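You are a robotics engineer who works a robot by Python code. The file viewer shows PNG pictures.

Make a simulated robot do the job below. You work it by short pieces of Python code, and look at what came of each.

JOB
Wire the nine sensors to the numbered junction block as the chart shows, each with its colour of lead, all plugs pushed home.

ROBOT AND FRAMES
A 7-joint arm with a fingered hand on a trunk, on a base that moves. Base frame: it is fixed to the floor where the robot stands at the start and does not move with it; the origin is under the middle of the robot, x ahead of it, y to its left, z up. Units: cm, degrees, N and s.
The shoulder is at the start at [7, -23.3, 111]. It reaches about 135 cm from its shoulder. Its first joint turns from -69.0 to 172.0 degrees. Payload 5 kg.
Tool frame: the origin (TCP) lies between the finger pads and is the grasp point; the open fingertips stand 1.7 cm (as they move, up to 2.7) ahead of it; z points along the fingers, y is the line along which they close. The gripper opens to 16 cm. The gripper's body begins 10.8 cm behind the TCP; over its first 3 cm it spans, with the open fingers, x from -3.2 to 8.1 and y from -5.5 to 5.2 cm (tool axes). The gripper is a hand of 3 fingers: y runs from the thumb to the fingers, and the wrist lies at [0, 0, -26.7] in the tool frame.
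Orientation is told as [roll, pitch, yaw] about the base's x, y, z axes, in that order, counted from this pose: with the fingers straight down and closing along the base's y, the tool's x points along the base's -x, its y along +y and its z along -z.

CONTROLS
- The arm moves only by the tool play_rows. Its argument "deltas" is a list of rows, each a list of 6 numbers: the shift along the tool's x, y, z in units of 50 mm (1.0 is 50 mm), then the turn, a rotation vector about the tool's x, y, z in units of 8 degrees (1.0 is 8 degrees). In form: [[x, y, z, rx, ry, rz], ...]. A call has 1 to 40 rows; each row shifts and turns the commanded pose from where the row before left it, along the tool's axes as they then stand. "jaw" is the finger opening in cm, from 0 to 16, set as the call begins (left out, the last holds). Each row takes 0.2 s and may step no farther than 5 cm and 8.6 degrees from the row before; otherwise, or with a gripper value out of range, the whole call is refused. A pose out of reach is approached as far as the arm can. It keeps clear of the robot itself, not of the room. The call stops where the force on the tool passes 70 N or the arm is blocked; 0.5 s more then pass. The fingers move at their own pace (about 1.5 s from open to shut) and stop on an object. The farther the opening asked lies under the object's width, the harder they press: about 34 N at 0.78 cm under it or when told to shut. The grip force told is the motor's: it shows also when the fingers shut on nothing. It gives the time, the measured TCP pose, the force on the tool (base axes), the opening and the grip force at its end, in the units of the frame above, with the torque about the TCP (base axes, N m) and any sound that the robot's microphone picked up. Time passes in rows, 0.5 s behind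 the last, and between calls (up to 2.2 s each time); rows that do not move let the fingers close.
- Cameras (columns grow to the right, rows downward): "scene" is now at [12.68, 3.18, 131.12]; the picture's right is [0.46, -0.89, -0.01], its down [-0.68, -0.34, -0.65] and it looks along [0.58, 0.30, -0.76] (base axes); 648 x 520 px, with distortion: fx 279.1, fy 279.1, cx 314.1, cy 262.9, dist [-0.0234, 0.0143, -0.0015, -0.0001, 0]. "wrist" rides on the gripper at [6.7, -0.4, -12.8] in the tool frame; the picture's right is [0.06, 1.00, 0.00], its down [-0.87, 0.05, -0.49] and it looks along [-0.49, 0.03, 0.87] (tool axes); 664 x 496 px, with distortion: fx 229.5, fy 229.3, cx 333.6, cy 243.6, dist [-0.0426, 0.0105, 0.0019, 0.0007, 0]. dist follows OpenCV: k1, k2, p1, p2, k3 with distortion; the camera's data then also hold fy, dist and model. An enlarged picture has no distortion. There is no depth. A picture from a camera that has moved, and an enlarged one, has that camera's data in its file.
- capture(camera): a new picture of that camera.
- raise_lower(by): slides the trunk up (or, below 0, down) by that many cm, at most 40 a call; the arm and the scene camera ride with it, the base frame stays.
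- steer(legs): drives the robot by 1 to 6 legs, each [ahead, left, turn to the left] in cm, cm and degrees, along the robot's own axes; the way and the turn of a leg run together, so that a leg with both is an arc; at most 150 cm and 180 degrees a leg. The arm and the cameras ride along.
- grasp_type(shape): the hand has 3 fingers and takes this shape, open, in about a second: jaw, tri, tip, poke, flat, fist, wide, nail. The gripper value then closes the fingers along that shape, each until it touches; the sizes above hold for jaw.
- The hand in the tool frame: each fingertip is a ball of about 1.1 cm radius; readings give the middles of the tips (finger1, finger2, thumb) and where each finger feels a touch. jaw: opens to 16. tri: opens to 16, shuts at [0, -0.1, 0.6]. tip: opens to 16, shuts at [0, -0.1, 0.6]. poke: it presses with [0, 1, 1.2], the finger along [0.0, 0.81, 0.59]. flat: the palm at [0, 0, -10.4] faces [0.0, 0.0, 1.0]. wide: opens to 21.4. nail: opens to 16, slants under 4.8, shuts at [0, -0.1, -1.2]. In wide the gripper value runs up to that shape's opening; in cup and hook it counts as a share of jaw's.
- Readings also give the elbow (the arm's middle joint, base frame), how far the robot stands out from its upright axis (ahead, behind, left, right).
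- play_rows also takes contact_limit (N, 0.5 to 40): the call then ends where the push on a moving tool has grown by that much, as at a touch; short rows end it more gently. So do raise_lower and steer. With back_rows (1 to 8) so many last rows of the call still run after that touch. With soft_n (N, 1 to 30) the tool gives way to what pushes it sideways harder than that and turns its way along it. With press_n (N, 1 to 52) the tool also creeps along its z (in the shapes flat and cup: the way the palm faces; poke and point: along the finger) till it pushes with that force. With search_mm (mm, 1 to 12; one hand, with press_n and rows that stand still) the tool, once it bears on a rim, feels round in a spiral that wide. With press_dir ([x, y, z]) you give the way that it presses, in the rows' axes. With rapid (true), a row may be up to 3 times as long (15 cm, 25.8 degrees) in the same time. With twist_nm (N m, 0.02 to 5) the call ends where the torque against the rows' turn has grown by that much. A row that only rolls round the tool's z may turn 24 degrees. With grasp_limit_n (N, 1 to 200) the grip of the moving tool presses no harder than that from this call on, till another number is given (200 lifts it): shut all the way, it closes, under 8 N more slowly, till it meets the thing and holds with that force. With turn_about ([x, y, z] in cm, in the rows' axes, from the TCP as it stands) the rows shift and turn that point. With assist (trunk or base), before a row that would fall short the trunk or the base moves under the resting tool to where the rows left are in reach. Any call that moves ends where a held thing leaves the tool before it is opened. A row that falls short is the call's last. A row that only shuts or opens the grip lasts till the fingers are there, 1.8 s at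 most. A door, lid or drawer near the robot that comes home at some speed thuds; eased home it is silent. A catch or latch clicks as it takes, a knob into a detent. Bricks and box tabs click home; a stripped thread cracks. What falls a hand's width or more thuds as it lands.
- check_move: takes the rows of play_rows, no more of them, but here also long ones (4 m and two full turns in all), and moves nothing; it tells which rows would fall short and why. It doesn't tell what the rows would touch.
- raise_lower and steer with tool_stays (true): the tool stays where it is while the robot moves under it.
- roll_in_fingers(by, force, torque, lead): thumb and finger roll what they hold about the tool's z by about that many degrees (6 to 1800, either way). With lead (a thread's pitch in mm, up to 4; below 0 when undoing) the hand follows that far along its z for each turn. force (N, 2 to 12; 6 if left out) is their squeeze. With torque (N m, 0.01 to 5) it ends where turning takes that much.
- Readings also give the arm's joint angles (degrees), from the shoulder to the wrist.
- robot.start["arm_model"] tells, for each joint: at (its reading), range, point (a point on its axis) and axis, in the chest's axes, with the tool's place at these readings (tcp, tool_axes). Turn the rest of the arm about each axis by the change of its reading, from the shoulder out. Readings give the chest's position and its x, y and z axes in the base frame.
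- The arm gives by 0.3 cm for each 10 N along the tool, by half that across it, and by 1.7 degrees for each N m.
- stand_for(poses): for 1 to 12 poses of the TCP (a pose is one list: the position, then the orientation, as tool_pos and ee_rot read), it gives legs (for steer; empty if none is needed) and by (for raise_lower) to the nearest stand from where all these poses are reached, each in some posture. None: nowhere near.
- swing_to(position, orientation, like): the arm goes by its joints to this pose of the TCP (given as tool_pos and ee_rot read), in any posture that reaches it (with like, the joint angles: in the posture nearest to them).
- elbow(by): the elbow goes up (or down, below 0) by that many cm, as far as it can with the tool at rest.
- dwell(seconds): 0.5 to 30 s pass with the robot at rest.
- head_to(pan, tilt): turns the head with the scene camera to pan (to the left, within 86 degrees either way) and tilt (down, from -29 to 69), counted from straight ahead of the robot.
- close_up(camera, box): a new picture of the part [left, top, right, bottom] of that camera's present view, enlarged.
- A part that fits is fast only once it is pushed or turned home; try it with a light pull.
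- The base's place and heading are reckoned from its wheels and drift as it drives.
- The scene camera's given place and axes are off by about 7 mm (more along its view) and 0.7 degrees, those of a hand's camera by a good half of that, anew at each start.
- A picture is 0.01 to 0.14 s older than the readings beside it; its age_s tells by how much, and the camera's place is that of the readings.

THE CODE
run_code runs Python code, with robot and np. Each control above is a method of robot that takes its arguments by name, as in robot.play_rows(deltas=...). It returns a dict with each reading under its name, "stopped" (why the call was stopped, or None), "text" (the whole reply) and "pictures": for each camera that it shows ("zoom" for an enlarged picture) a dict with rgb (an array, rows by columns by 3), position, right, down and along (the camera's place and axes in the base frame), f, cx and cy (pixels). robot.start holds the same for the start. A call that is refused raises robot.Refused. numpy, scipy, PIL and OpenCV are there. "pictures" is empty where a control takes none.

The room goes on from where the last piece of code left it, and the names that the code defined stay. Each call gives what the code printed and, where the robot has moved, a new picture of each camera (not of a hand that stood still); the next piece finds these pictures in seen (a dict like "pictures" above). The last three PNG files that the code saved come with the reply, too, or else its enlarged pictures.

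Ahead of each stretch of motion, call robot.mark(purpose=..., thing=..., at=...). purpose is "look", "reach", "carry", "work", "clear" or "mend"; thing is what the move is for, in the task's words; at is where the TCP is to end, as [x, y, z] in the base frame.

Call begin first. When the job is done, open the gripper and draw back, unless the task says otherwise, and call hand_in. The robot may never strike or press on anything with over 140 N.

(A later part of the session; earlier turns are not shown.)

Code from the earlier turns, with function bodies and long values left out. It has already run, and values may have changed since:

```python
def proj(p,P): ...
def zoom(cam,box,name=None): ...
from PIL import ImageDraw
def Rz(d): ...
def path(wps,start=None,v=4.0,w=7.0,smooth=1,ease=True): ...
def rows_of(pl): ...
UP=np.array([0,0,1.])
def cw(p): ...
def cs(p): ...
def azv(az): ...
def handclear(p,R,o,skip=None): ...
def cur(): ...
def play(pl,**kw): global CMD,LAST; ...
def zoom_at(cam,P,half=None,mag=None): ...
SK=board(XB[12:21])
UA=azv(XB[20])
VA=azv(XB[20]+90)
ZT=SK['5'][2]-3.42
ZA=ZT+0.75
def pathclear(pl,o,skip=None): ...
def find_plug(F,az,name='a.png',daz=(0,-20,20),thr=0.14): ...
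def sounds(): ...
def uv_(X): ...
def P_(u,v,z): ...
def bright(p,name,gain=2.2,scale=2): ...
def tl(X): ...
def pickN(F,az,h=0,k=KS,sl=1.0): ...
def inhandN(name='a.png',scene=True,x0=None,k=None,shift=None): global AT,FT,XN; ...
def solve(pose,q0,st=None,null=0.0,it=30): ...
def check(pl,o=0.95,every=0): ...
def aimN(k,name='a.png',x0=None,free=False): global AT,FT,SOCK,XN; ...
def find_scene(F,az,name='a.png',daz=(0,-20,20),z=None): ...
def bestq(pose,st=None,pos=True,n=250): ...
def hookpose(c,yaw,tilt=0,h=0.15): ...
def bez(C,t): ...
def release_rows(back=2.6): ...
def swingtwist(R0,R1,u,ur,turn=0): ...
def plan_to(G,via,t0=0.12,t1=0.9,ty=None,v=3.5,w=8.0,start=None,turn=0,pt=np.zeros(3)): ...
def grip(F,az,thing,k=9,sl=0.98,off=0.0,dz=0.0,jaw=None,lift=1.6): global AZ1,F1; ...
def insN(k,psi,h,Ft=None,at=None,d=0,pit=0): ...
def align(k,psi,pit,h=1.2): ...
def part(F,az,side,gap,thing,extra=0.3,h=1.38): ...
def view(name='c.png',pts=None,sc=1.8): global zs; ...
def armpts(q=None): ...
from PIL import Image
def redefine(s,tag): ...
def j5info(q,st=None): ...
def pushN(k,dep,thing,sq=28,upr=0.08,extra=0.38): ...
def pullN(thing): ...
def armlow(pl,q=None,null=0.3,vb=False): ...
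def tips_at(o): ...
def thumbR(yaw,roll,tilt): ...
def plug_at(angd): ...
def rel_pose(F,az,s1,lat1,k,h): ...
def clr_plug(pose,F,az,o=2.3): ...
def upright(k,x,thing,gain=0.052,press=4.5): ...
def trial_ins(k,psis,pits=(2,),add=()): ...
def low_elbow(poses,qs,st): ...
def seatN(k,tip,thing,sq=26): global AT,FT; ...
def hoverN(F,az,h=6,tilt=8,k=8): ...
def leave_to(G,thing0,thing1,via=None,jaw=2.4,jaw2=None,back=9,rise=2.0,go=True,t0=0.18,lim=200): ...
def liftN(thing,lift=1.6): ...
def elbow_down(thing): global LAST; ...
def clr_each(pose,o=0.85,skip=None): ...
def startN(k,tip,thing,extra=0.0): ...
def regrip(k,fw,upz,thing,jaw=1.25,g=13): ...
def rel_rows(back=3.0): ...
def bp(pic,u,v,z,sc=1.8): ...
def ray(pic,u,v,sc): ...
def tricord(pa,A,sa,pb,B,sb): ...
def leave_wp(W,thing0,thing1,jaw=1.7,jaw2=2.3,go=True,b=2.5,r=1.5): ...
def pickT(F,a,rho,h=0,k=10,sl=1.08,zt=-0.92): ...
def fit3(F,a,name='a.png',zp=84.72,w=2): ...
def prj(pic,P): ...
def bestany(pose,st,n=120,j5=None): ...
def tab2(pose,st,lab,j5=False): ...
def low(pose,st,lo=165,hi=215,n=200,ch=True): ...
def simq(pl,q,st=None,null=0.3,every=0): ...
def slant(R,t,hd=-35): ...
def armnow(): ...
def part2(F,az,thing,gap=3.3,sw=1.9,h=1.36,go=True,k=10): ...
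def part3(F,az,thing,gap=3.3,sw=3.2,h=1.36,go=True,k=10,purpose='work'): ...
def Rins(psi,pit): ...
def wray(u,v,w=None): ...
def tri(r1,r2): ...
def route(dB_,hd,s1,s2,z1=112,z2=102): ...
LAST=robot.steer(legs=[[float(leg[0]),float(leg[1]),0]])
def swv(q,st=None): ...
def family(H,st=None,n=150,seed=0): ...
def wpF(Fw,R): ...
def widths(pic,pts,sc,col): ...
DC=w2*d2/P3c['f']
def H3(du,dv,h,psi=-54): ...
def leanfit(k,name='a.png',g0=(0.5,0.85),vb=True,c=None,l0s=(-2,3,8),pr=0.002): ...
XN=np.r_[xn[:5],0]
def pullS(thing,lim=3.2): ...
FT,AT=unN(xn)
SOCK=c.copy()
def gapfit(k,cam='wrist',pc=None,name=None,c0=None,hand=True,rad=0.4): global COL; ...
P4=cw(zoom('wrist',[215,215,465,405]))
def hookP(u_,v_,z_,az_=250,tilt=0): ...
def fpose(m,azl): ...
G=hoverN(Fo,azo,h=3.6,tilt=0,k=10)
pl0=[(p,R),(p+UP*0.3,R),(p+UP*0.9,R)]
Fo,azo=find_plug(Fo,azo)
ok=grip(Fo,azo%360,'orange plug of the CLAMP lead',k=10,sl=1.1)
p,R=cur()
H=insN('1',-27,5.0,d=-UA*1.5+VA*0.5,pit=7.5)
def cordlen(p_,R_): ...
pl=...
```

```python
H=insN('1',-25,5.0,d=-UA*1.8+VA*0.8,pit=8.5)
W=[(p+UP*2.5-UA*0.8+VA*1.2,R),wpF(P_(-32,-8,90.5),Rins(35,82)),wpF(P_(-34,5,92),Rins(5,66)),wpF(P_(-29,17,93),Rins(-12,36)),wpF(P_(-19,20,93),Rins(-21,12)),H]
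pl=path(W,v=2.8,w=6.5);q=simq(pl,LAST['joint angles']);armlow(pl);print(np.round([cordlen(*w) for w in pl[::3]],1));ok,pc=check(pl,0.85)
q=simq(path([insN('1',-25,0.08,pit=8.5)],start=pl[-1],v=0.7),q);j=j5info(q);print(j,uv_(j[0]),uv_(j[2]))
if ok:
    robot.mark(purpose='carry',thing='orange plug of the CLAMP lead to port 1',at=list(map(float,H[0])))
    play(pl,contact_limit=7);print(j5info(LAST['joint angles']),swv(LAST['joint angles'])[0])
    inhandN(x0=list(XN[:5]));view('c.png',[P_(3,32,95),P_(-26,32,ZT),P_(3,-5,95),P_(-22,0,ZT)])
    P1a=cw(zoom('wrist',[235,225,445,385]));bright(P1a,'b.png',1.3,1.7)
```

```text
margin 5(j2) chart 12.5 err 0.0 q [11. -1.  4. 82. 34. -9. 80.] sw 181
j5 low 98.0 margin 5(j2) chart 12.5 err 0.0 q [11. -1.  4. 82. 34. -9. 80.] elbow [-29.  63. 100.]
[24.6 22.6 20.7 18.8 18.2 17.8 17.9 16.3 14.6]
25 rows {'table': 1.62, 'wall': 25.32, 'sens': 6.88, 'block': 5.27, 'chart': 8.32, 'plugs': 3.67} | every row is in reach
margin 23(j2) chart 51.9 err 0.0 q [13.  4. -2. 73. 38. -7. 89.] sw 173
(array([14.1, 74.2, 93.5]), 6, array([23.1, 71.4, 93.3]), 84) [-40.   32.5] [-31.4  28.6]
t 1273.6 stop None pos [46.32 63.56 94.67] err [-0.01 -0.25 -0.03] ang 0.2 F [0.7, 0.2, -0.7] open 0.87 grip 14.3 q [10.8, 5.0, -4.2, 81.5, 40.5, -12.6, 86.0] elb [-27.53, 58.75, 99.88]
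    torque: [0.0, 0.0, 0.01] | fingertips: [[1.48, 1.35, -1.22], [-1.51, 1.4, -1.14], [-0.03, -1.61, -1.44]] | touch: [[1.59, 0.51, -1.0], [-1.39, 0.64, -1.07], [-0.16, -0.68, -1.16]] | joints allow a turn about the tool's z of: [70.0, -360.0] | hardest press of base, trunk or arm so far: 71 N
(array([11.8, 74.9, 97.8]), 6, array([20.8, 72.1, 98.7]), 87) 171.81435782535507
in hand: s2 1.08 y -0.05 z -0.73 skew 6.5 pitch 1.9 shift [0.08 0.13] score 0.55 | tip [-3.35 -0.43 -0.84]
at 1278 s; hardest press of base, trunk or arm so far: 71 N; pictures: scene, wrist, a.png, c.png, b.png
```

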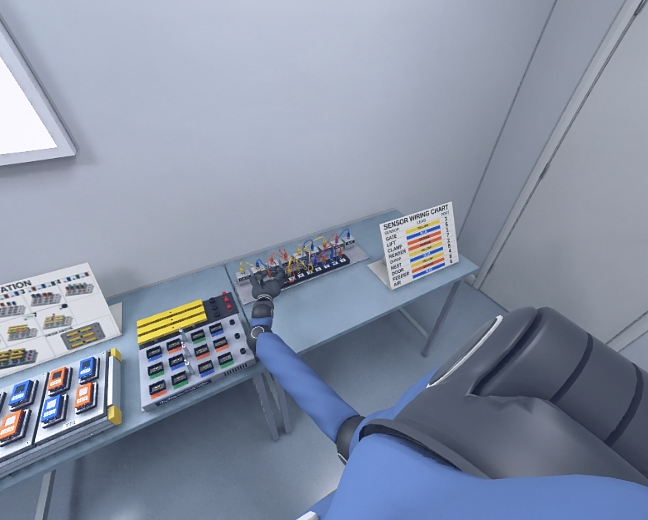

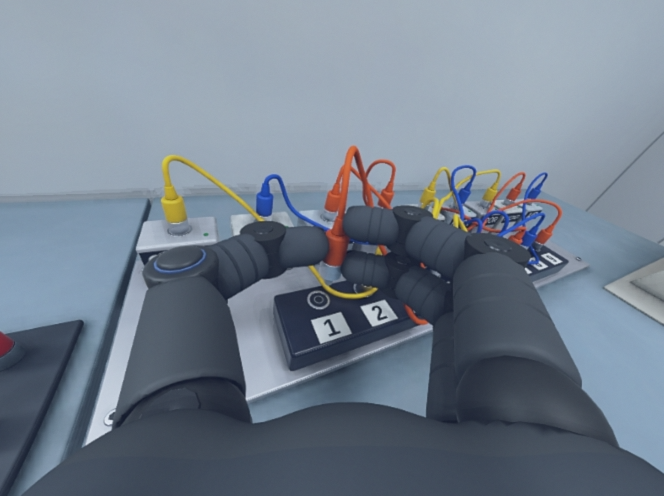

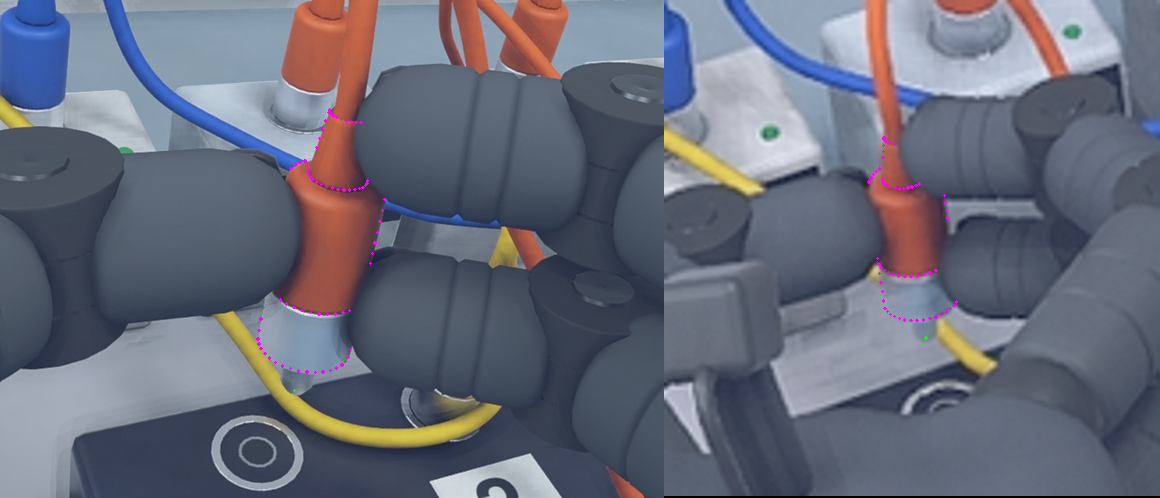

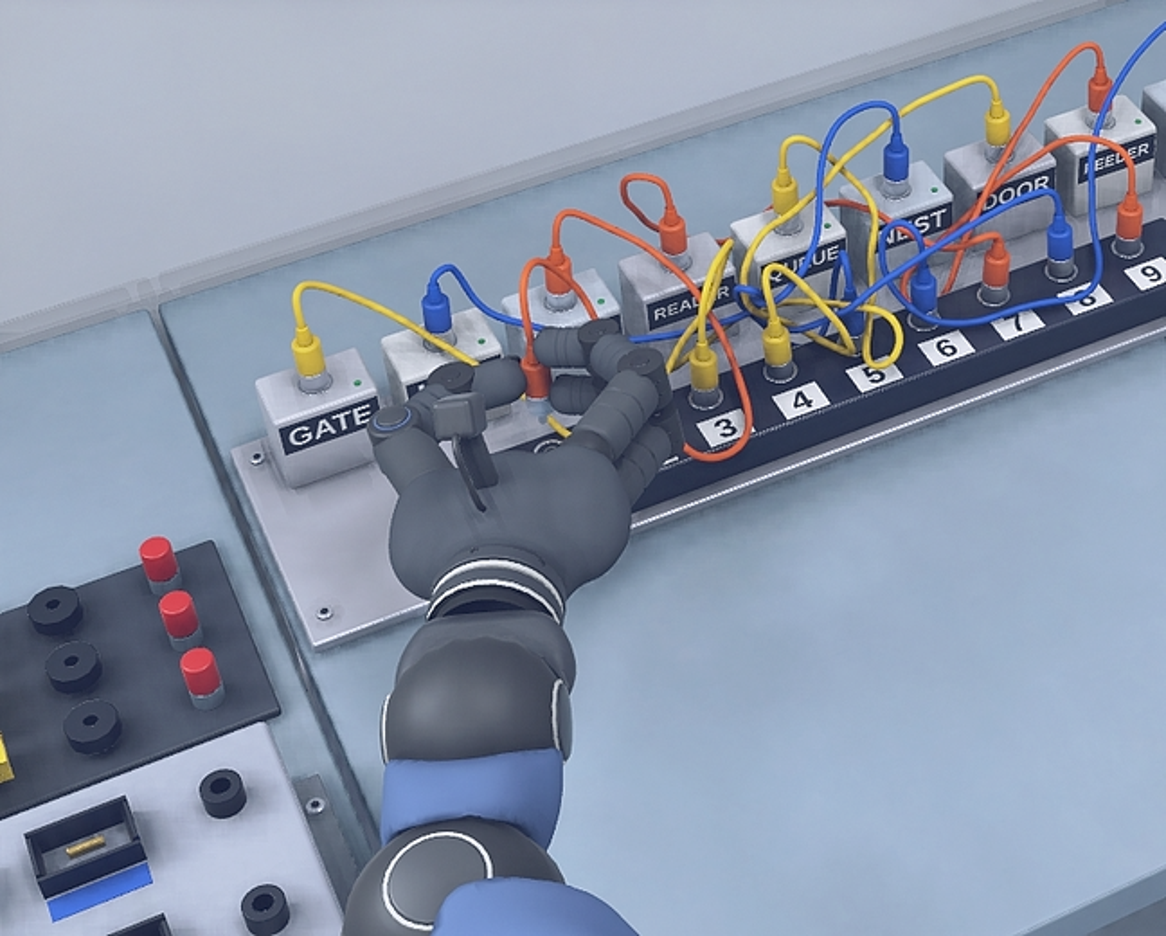

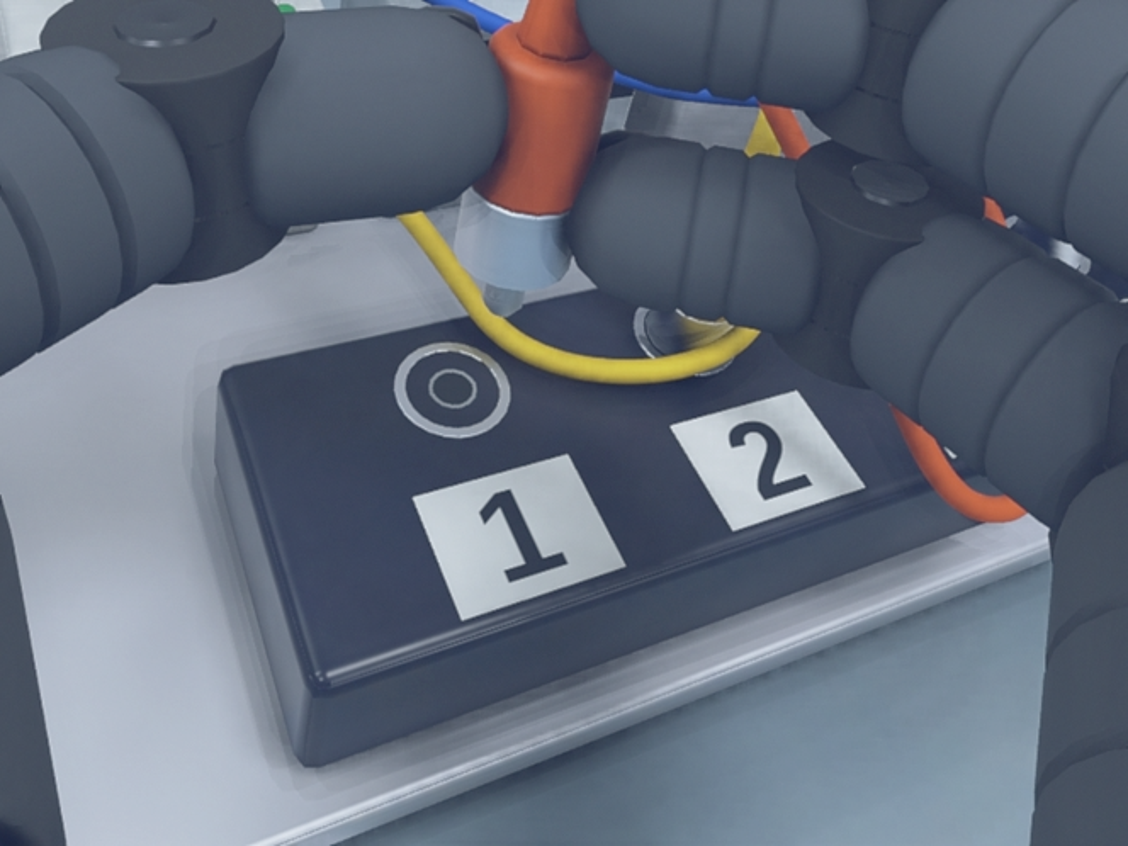

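```python
S1=bp(P1a,452,389,SK['1'][2],1.7);print('port1',uv_(S1),S1-SK['1'])
o=np.array(P1a['position']);al=np.array(P1a['along'])
for col,pts in (('y',[(430,243),(462,288),(495,328),(545,357),(610,371),(680,365),(730,345)]),('o',[(925,452),(960,497),(1000,510)])):
    w=widths(P1a,pts,1.7,col)
    for (x_,y_),w_ in zip(pts,w):
        d=al+np.array(P1a['right'])*(x_/1.7-P1a['cx'])/P1a['f']+np.array(P1a['down'])*(y_/1.7-P1a['cy'])/P1a['f']
        X=o+d*DC*P1a['f']/w_;print(col,(x_,y_),round(w_,1),np.round(np.array(uv_(X))-uv_(S1),1),round(X[2]-S1[2],1))
Pa=dict(P4);ca_=bp(P4,142,660,SK['1'][2],1.7);Pa['position']=list(np.array(P4['position'])+S1-ca_)
print('stereo with the earlier wrist picture')
o_=tricord(P1a,[(495,328),(545,357),(610,371),(680,365)],1.7,Pa,[(60,510),(105,552),(150,577),(210,586),(280,570),(340,532),(385,480)],1.7)
for X in o_: print(np.round(np.array(uv_(X))-uv_(S1),1),round(X[2]-S1[2],1))
zs6=cs(zoom_at('scene',[SK['1']+UP*11,SK['1']-UA*5,SK['4']-UA*6,SK['3']+UP*9],mag=9));bright(zs6,'c.png',1.3,1.7)
```

```text
port1 [-8.7 17.9] [-0.05 -0.1   0.  ]
y (430, 243) 13.6 [ 2.1 -0.2] 1.3
y (462, 288) 13.7 [ 1.3 -0.5] 0.9
y (495, 328) 13.7 [ 0.7 -0.9] 0.5
y (545, 357) 13.5 [ 0.2 -1.7] 0.1
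y (610, 371) 13.8 [-0.6 -2.5] 0.4
y (680, 365) 14.3 [-1.4 -3.2] 1.2
y (730, 345) 18.0 [-3.4 -1.8] 4.5
o (925, 452) 16.2 [-4.6 -5. ] 2.6
o (960, 497) 15.3 [-4.9 -6.1] 1.4
o (1000, 510) 15.6 [-5.4 -6.4] 1.6
stereo with the earlier wrist picture
(495, 328) uv [-8.1 17. ] z 87.9 e 0.01
(545, 357) uv [-8.8 16.4] z 87.9 e 0.01
(610, 371) uv [-9.4 15.4] z 87.9 e 0.01
(680, 365) uv [-9.6 14.2] z 87.8 e 0.00
[ 0.6 -0.9] 0.5
[-0.1 -1.5] 0.5
[-0.7 -2.5] 0.5
[-0.9 -3.7] 0.4
at 1281 s; hardest press of base, trunk or arm so far: 71 N; pictures: c.png
```

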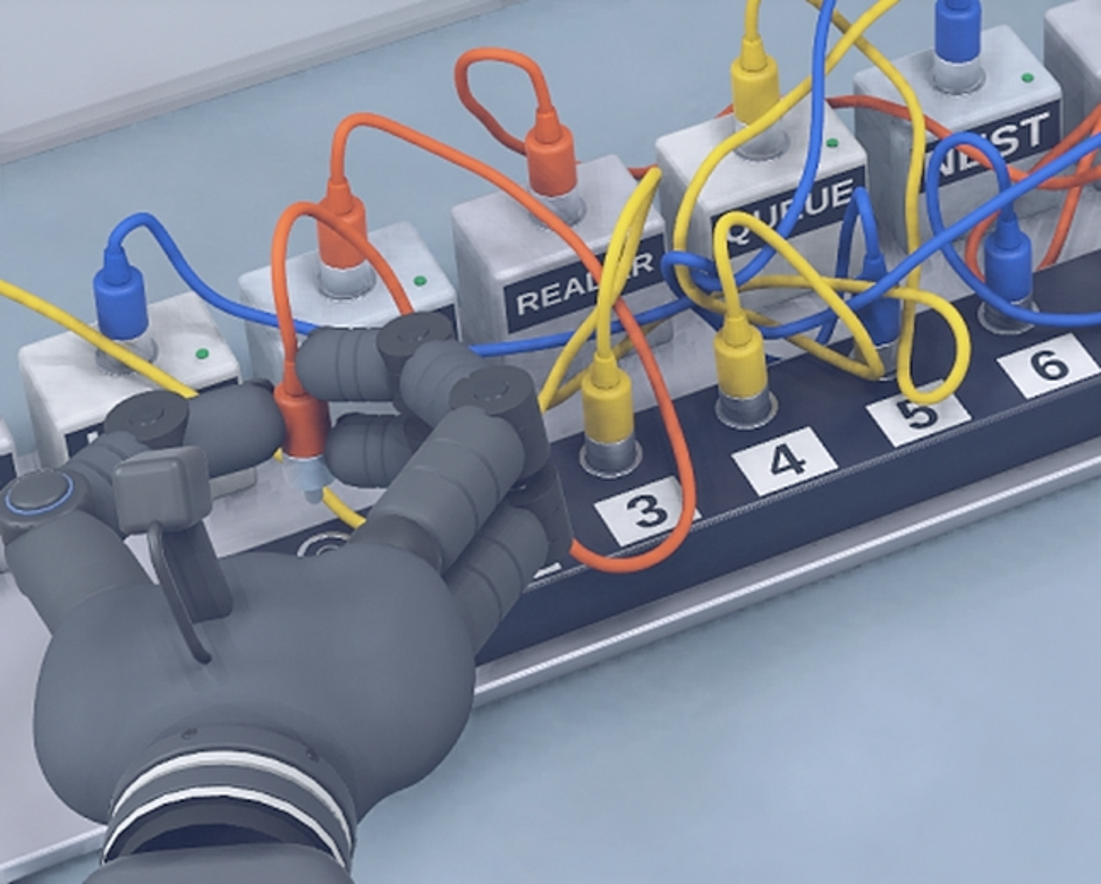

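```python
dS=(S1-SK['1'])*[1,1,0]
W=[insN('1',-28,2.8,d=dS-UA*0.8+VA*0.4,pit=8.5),insN('1',-29,1.7,d=dS-UA*0.25+VA*0.15,pit=8.5),insN('1',-29,1.4,d=dS,pit=8.5)]
pl=path(W,v=0.8,w=2.5);print(len(pl),[clr_each(w) for w in W])
q=simq(pl+path([insN('1',-29,0.08,d=dS,pit=8.5)],start=pl[-1],v=0.7),LAST['joint angles']);j=j5info(q);print(j,uv_(j[0]))
robot.mark(purpose='carry',thing='orange plug of the CLAMP lead to port 1',at=list(map(float,W[-1][0])))
play(pl,contact_limit=7);print(j5info(LAST['joint angles']),sounds())
tip=aimN('1',free=True,thr=400)
P1b=cw(zoom('wrist',[255,205,425,335]));bright(P1b,'b.png',1.3,1.7)
zs6=cs(zoom_at('scene',[SK['1']+UP*9,SK['1']-UA*5,SK['4']-UA*6,SK['3']+UP*9],mag=9));bright(zs6,'c.png',1.3,1.7)
```

```text
8 [{}, {'2': [1.53, 1.15, 1.55]}, {'2': [1.14, 0.8, 1.34]}]
margin 28(j2) chart 51.7 err 0.0 q [15.  6. -7. 69. 45. -7. 94.] sw 169
(array([14.7, 76.3, 92.8]), 10, array([23.5, 73. , 92.8]), 80) [-39.1  34.5]
t 1286.6 stop stopped in row 7: the arm was blocked (forearm on something outside); the commanded pose is now the measured one pos [47.32 62.29 91.12] err [-0.76 -0.77  0.01] ang 0.6 F [0.1, 0.6, 0.1] open 0.86 grip 14.0 q [13.1, 4.0, -3.2, 74.0, 42.8, -7.5, 89.4] elb [-25.98, 60.13, 100.65]
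    torque: [0.0, 0.02, -0.02] | fingertips: [[1.48, 1.35, -1.22], [-1.51, 1.4, -1.14], [-0.03, -1.61, -1.44]] | touch: [[1.61, 0.4, -1.01], [-1.35, 0.59, -1.01], [-0.03, -0.69, -1.1]] | joints allow a turn about the tool's z of: [70.0, -360.0] | the forearm leant on something, up to 41 N | hardest press of base, trunk or arm so far: 71 N | stops so far: 1 | stopped in row 7: the arm was blocked (forearm on something outside); the commanded pose is now the measured one
(array([13.6, 75.5, 94.7]), 6, array([22.4, 72.1, 94.8]), 84) ['the forearm leant on something, up to 41 N', 'hardest press of base, trunk or arm so far: 71 N', 'stops so far: 1', 'stopped in row 7: the arm was blocked (forearm on something outside); the commanded pose is now the measured one']
rings [-0.21  0.06] 16094 [-0.28 -0.12] 2060
s2 1.09 y -0.01 z -0.70 skew 6.4 pitch 2.8 lam 0.08 score 0.60 | tip-socket u,v,z [-0.78 -0.81  0.5 ] lean u,v [ 8.2 -4.9]
at 1291 s; hardest press of base, trunk or arm so far: 71 N; pictures: scene, wrist, a.png, b.png, c.png
```

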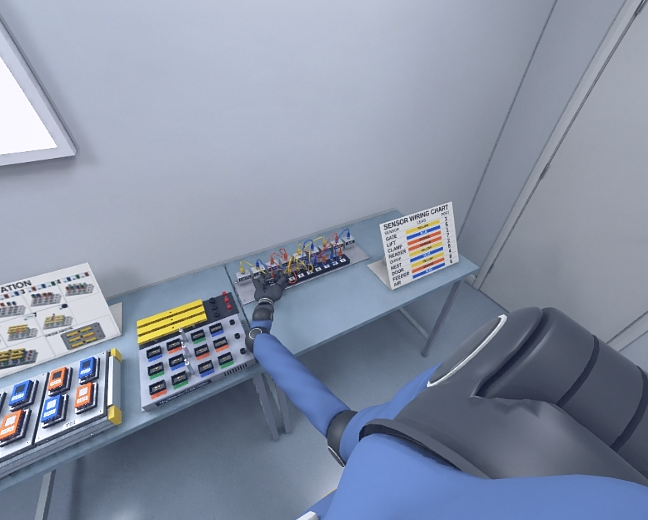

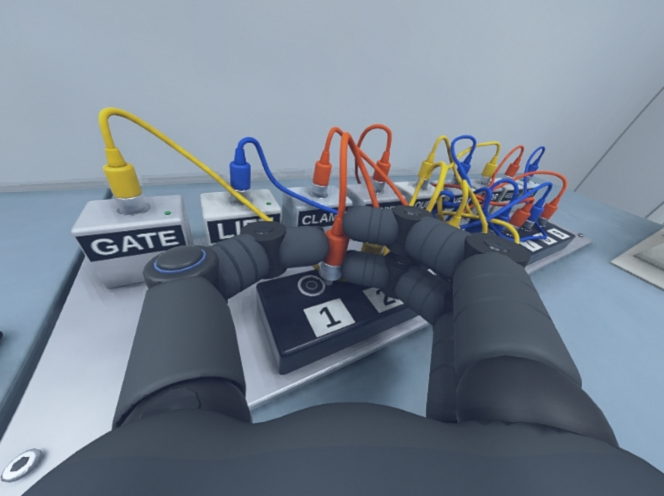

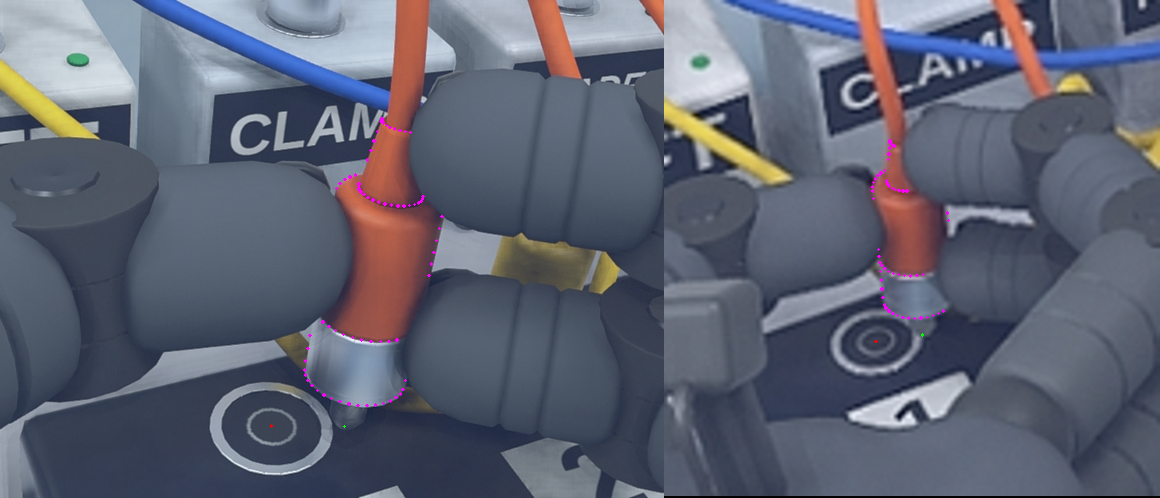

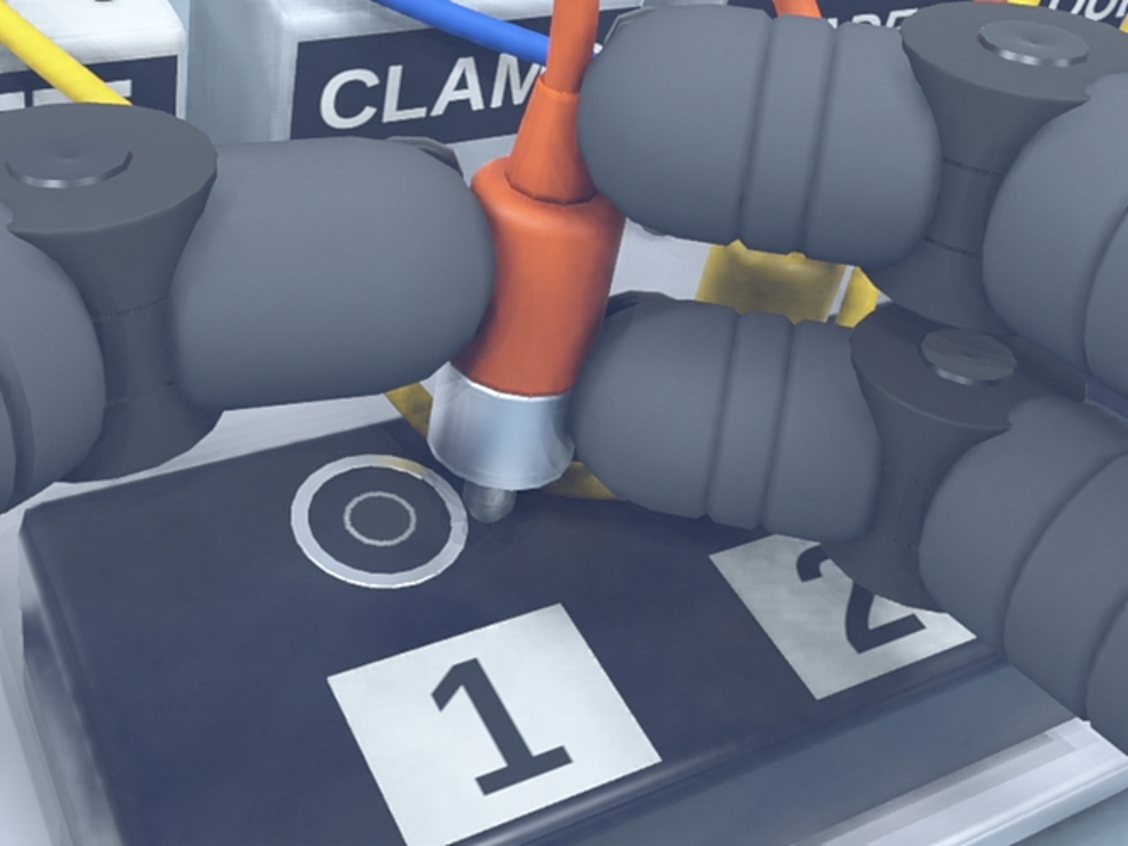

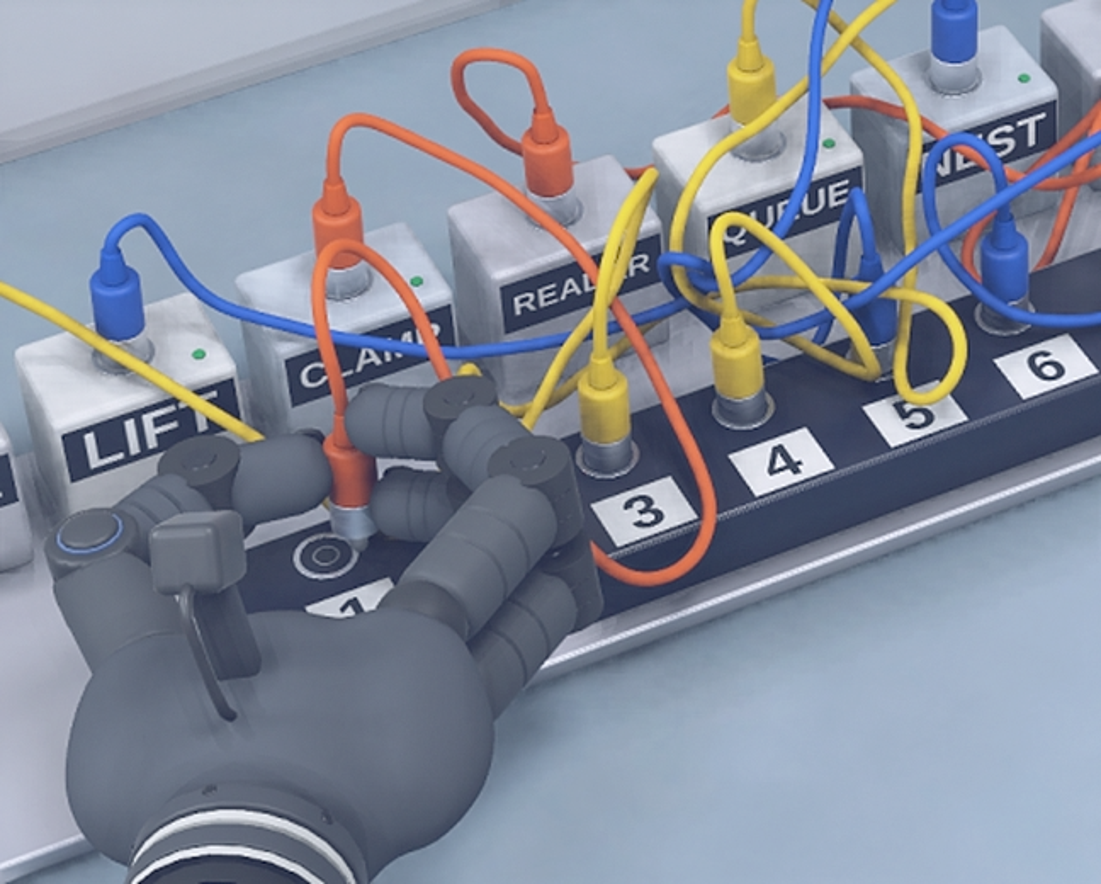

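```python
j=j5info(LAST['joint angles']);print(j,uv_(j[0]),uv_(j[2]));print(LAST['text'])
zs7=cs(zoom_at('scene',[P_(-18,48,88),P_(-50,48,88),P_(-18,22,88),P_(-50,22,88)],mag=6));bright(zs7,'c.png',1.25,1.7)
I=Image.open('c.png').convert('RGB');D=ImageDraw.Draw(I)
for X in [P_(-23.8,39.4,90.1),P_(-30.9,39.4,90.1),P_(-38,39.4,90.1),P_(-42,36.4,88.5),P_(-20,36.4,88.5),j[0],j[2]]:
    u_,v_=proj(zs7,[X])[0]*1.7;D.ellipse([u_-4,v_-4,u_+4,v_+4],fill=(255,0,255))
I.save('c.png');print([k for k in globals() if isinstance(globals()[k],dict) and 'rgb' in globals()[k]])
```

```text
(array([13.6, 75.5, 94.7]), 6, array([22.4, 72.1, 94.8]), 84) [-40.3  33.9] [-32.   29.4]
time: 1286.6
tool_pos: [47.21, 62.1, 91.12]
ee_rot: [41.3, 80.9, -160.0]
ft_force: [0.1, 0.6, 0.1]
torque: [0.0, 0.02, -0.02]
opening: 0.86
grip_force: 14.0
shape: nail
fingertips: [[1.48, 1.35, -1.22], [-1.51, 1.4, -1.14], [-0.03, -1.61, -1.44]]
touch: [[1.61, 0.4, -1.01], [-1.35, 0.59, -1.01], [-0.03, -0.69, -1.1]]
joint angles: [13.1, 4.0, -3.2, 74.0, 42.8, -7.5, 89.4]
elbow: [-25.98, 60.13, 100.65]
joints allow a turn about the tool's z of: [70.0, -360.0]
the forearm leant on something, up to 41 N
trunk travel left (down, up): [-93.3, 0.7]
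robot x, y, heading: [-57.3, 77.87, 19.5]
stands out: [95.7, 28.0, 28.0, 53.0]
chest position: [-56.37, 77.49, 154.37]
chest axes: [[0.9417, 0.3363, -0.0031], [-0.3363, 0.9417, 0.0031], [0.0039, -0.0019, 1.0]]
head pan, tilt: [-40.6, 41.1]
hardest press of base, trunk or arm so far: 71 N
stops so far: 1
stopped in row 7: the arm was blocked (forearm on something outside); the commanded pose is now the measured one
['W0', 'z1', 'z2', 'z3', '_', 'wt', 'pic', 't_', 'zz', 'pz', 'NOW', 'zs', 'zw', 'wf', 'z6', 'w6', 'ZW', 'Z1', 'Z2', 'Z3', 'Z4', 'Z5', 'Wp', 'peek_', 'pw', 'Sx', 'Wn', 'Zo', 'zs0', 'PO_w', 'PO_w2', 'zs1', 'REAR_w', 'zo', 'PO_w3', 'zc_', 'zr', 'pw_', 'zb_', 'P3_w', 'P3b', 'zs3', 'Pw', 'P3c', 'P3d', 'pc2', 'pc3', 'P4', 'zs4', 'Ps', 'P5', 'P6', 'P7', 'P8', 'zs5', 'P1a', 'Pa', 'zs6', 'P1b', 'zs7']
at 1294 s; hardest press of base, trunk or arm so far: 71 N; pictures: c.png
```

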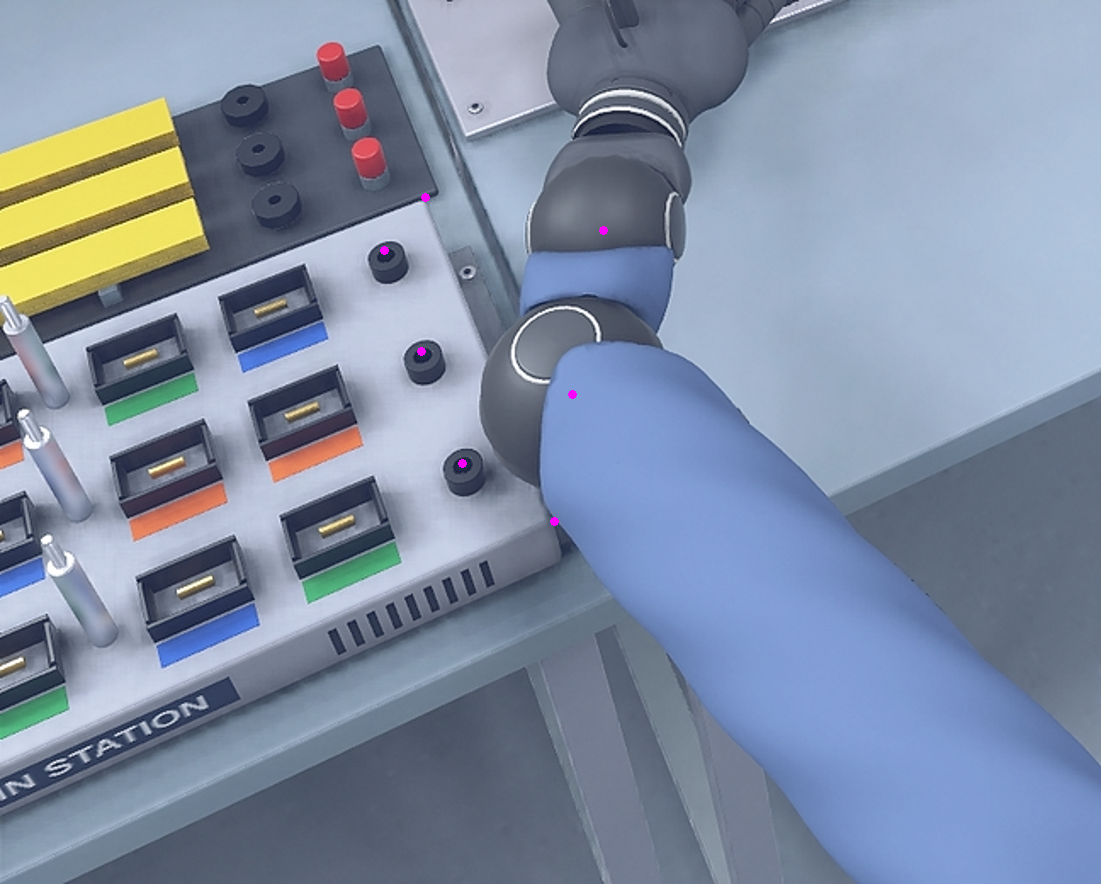

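```python
def j5clear(q):
    j=j5info(q);u_,v_=uv_(j[0]);z_=j[0][2]
    kn=min(np.hypot(u_-uk,v_-39.4) for uk in (-23.8,-30.9,-38))-1.1
    return 'u %.1f v %.1f z %.1f | to knob %.1f, to box edge %.1f'%(u_,v_,z_,kn,36.4-v_)
print('now',j5clear(LAST['joint angles']))
dS=(SOCK-SK['1'])*[1,1,0]
for psi in (-19,-20.5,-22,-24):
    for pit in (8.5,):
        pl=path([insN('1',psi,1.4,d=dS,pit=pit)],v=0.5,w=2);q=simq(pl,LAST['joint angles']);a_=j5clear(q)
        Hs=insN('1',psi,0.08,d=dS,pit=pit);q=simq(path([Hs],start=pl[-1],v=0.5),q)
        zt=azv(7+psi)
        print(psi,a_,'||',j5clear(q),clr_each(pl[-1]),clr_each((Hs[0]-zt*0.4,Hs[1])))
print(SK['2']-SK['1'])
```

```text
now u -40.3 v 33.9 z 94.7 | to knob 4.9, to box edge 2.5
margin 27(j2) chart 50.8 err 0.0 q [11. 10. -7. 75. 34. -8. 95.] sw 164
margin 33(j2) chart 50.8 err 0.0 q [11. 10. -7. 73. 35. -7. 97.] sw 163
-19 u -41.7 v 29.1 z 93.5 | to knob 9.8, to box edge 7.3 || u -41.7 v 29.1 z 92.3 | to knob 9.8, to box edge 7.3 {'2': [0.63, 0.22, 0.78]} {'2': [0.62, 0.71, 0.9]}
margin 27(j2) chart 51.1 err 0.0 q [11.  9. -7. 75. 36. -8. 95.] sw 165
margin 32(j2) chart 51.1 err 0.0 q [12.  9. -8. 73. 37. -7. 96.] sw 164
-20.5 u -41.4 v 30.0 z 93.5 | to knob 8.9, to box edge 6.4 || u -41.4 v 30.0 z 92.3 | to knob 8.9, to box edge 6.4 {'2': [0.72, 0.33, 0.88]} {'2': [0.73, 0.82, 1.0]}
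margin 27(j2) chart 51.3 err 0.0 q [12.  8. -6. 74. 37. -8. 94.] sw 166
margin 31(j2) chart 51.3 err 0.0 q [12.  8. -7. 72. 38. -7. 96.] sw 165
-22 u -41.1 v 30.8 z 93.5 | to knob 8.0, to box edge 5.6 || u -41.1 v 30.8 z 92.3 | to knob 8.0, to box edge 5.6 {'2': [0.81, 0.44, 0.98]} {'2': [0.84, 0.92, 1.09]}
margin 27(j2) chart 51.4 err 0.0 q [13.  7. -6. 73. 39. -7. 93.] sw 168
margin 30(j2) chart 51.7 err 0.0 q [13.  7. -7. 71. 40. -7. 95.] sw 166
-24 u -40.6 v 32.0 z 93.6 | to knob 6.7, to box edge 4.4 || u -40.6 v 32.0 z 92.4 | to knob 6.7, to box edge 4.4 {'2': [0.94, 0.58, 1.12]} {'2': [0.99, 1.06, 1.22]}
[ 0.55 -4.47  0.  ]
at 1297 s; hardest press of base, trunk or arm so far: 71 N; pictures: none, as the robot has not moved
```

```python
p,R=cur();Fw=p+R@FT
R1=Rz(3.0)@R;H=insN('1',-21,1.4,d=dS,pit=8.3)
pl=[(p,R),wpF(Fw+UP*0.1,Rz(1.2)@R),wpF(Fw+UP*0.2+(H[0]+H[1]@FT-Fw)*0.15,Rz(3.2)@R)];pl+=path([H],start=pl[-1],v=0.35,w=1.6)[1:]
q=np.array(LAST['joint angles'])
for w in pl[1:]:
    q,e=solve(w,q);print(j5clear(q),clr_each(w))
robot.mark(purpose='mend',thing='orange plug of the CLAMP lead to port 1, forearm off the neighbour box',at=list(map(float,H[0])))
play(pl,contact_limit=7);print(j5clear(LAST['joint angles']),sounds())
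tip=aimN('1',free=True,thr=400)
P1b=cw(zoom('wrist',[255,205,425,335]));bright(P1b,'b.png',1.3,1.7)
zs7b=cs(zoom_at('scene',[P_(-18,48,88),P_(-50,48,88),P_(-18,22,88),P_(-50,22,88)],mag=6));bright(zs7b,'c.png',1.25,1.7)
```

```text
u -40.3 v 33.2 z 94.3 | to knob 5.5, to box edge 3.2 {'2': [1.43, 1.15, 1.75]}
u -40.7 v 32.1 z 94.3 | to knob 6.7, to box edge 4.3 {'2': [1.4, 1.06, 1.58]}
u -40.9 v 31.9 z 94.2 | to knob 6.9, to box edge 4.5 {'2': [1.34, 1.0, 1.54]}
u -41.0 v 31.4 z 94.0 | to knob 7.4, to box edge 5.0 {'2': [1.23, 0.87, 1.35]}
u -41.2 v 31.0 z 93.8 | to knob 7.9, to box edge 5.4 {'2': [1.03, 0.66, 1.17]}
u -41.2 v 30.6 z 93.6 | to knob 8.3, to box edge 5.8 {'2': [0.84, 0.47, 1.0]}
u -41.3 v 30.3 z 93.6 | to knob 8.6, to box edge 6.1 {'2': [0.76, 0.38, 0.92]}
t 1301.5 stop None pos [48.08 63.08 91.2 ] err [ 0.07 -0.32  0.05] ang 0.3 F [0.0, 0.2, 0.8] open 0.86 grip 14.4 q [11.0, 7.2, -4.2, 75.8, 35.0, -7.2, 92.3] elb [-26.69, 57.04, 100.23]
    torque: [-0.01, 0.05, 0.03] | fingertips: [[1.46, 1.23, -1.29], [-1.51, 1.4, -1.14], [-0.03, -1.61, -1.44]] | touch: [[1.5, 0.41, -1.08], [-1.44, 0.59, -1.02], [-0.09, -0.7, -1.09]] | joints allow a turn about the tool's z of: [80.0, -360.0] | hardest press of base, trunk or arm so far: 71 N | stops so far: 1
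u -41.6 v 30.4 z 94.0 | to knob 8.6, to box edge 6.0 ['hardest press of base, trunk or arm so far: 71 N', 'stops so far: 1']
rings [-0.1  -0.21] 11801 [-0.28 -0.13] 1432
s2 1.10 y -0.05 z -0.65 skew 6.4 pitch 2.6 lam 0.07 score 0.57 | tip-socket u,v,z [ 0.02 -0.02  0.54] lean u,v [ 7.6 -3.3]
at 1306 s; hardest press of base, trunk or arm so far: 71 N; pictures: scene, wrist, a.png, b.png, c.png
```

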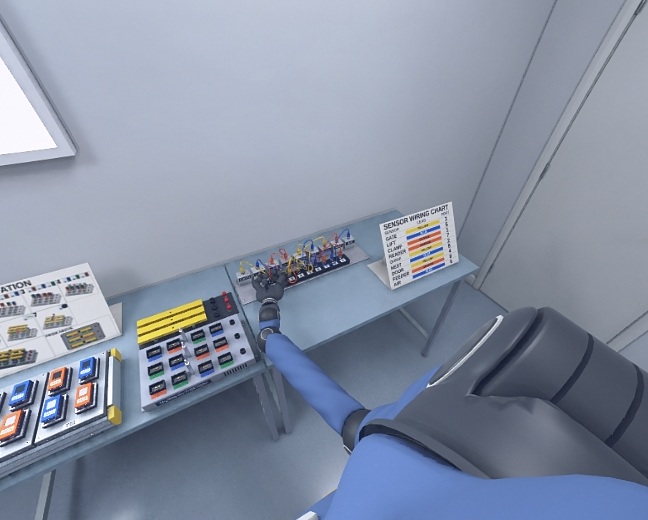

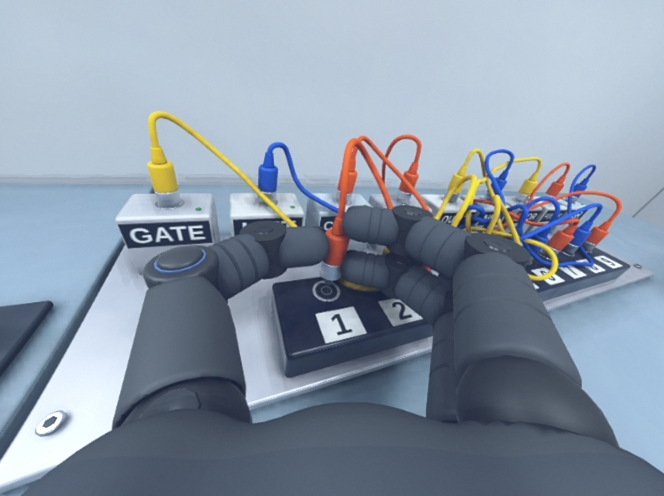

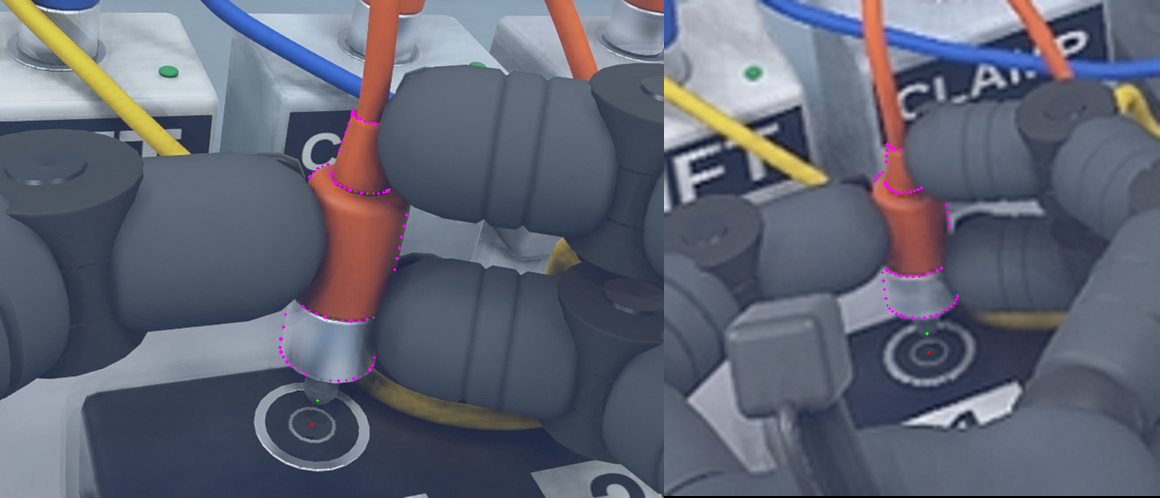

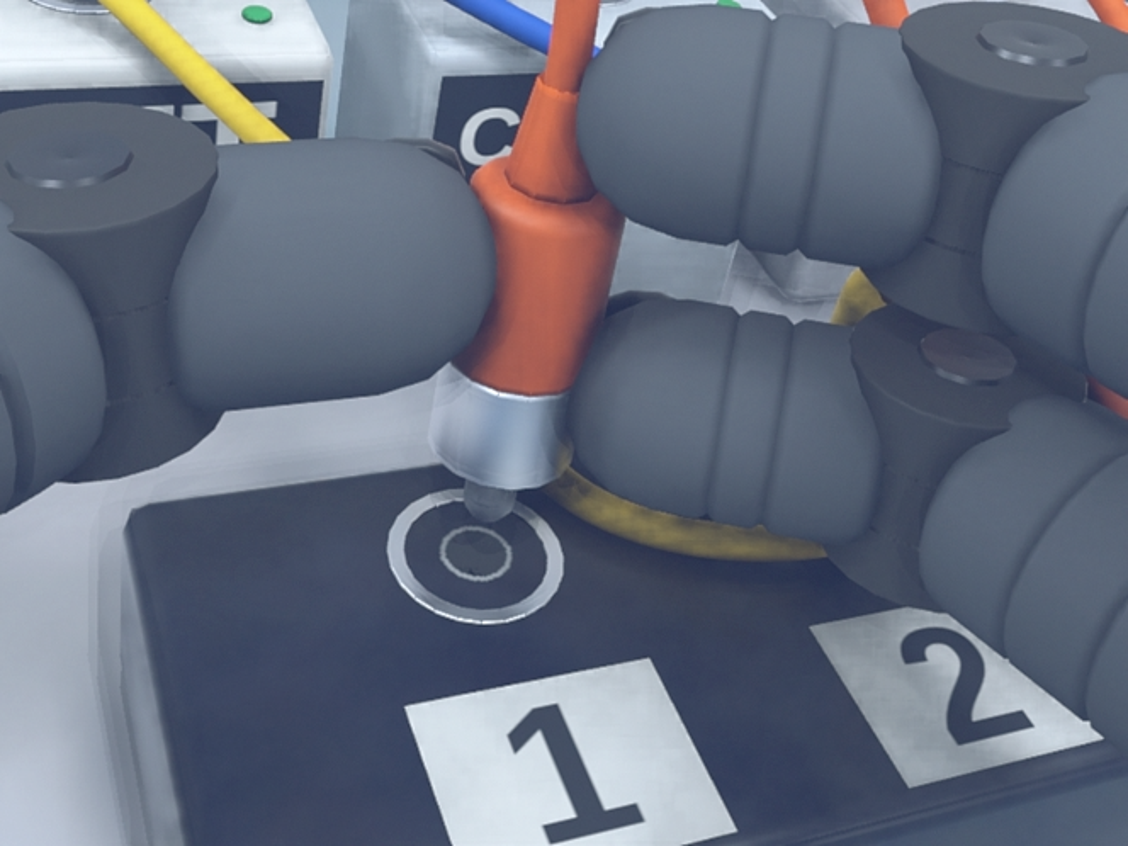

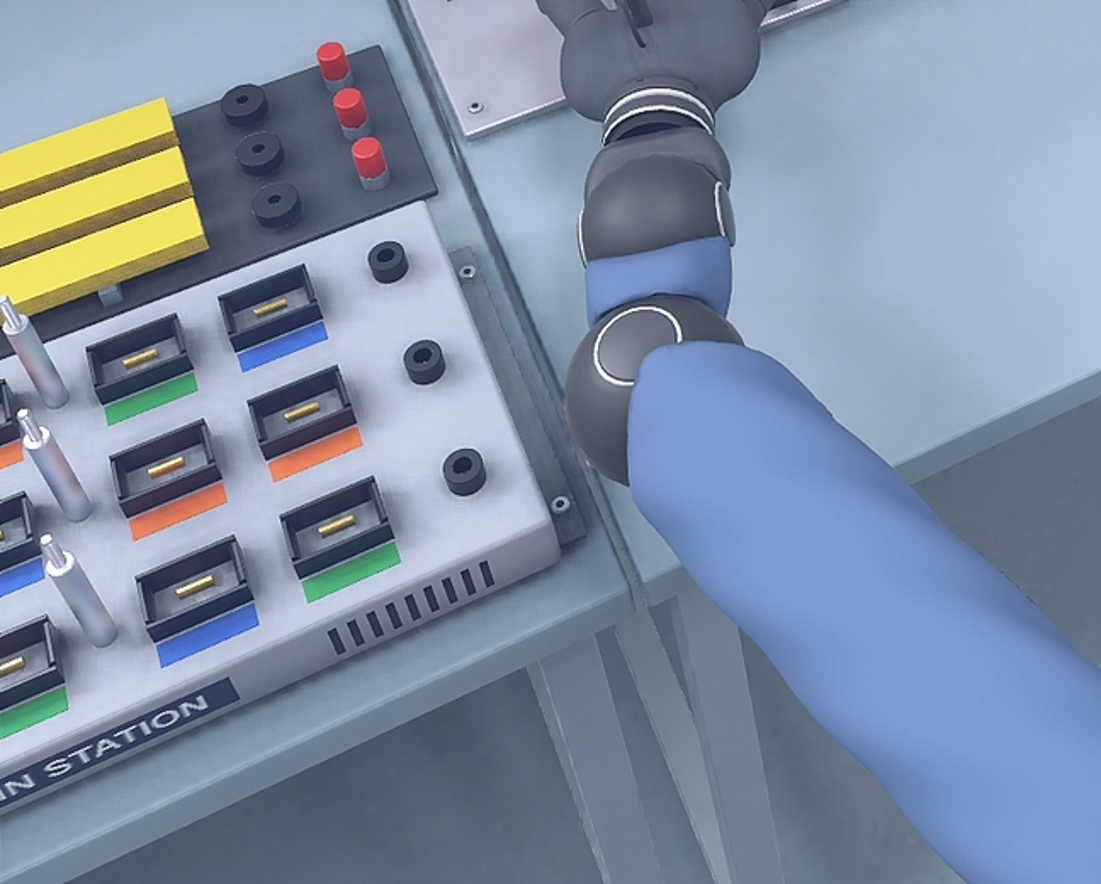

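```python
thing='orange plug of the CLAMP lead in port 1'
x,xn=startN('1',tip,thing,extra=0.05)
P1b=cw(zoom('wrist',[255,205,425,335]));bright(P1b,'b.png',1.3,1.7);print(j5clear(LAST['joint angles']),LAST['opening'])
```

```text
started: depth 0.38 [0.92, 0.0, 8.63] [0.0, 0.06, 0.02] None [[1.15, 0.38, -0.66], [-1.41, 0.6, -1.06], [-0.16, -0.74, -0.88]] ['hardest press of base, trunk or arm so far: 71 N', 'stops so far: 1']
ring [-0.15 -0.1  -0.05] 8737 in hand [ 0.98 -0.04 -0.4   5.79  6.53  0.  ]
lean 12.1 0.2 gap 0.62
u -41.7 v 30.3 z 93.2 | to knob 8.7, to box edge 6.1 0.64
at 1310 s; hardest press of base, trunk or arm so far: 71 N; pictures: scene, wrist, a.png, b.png
```

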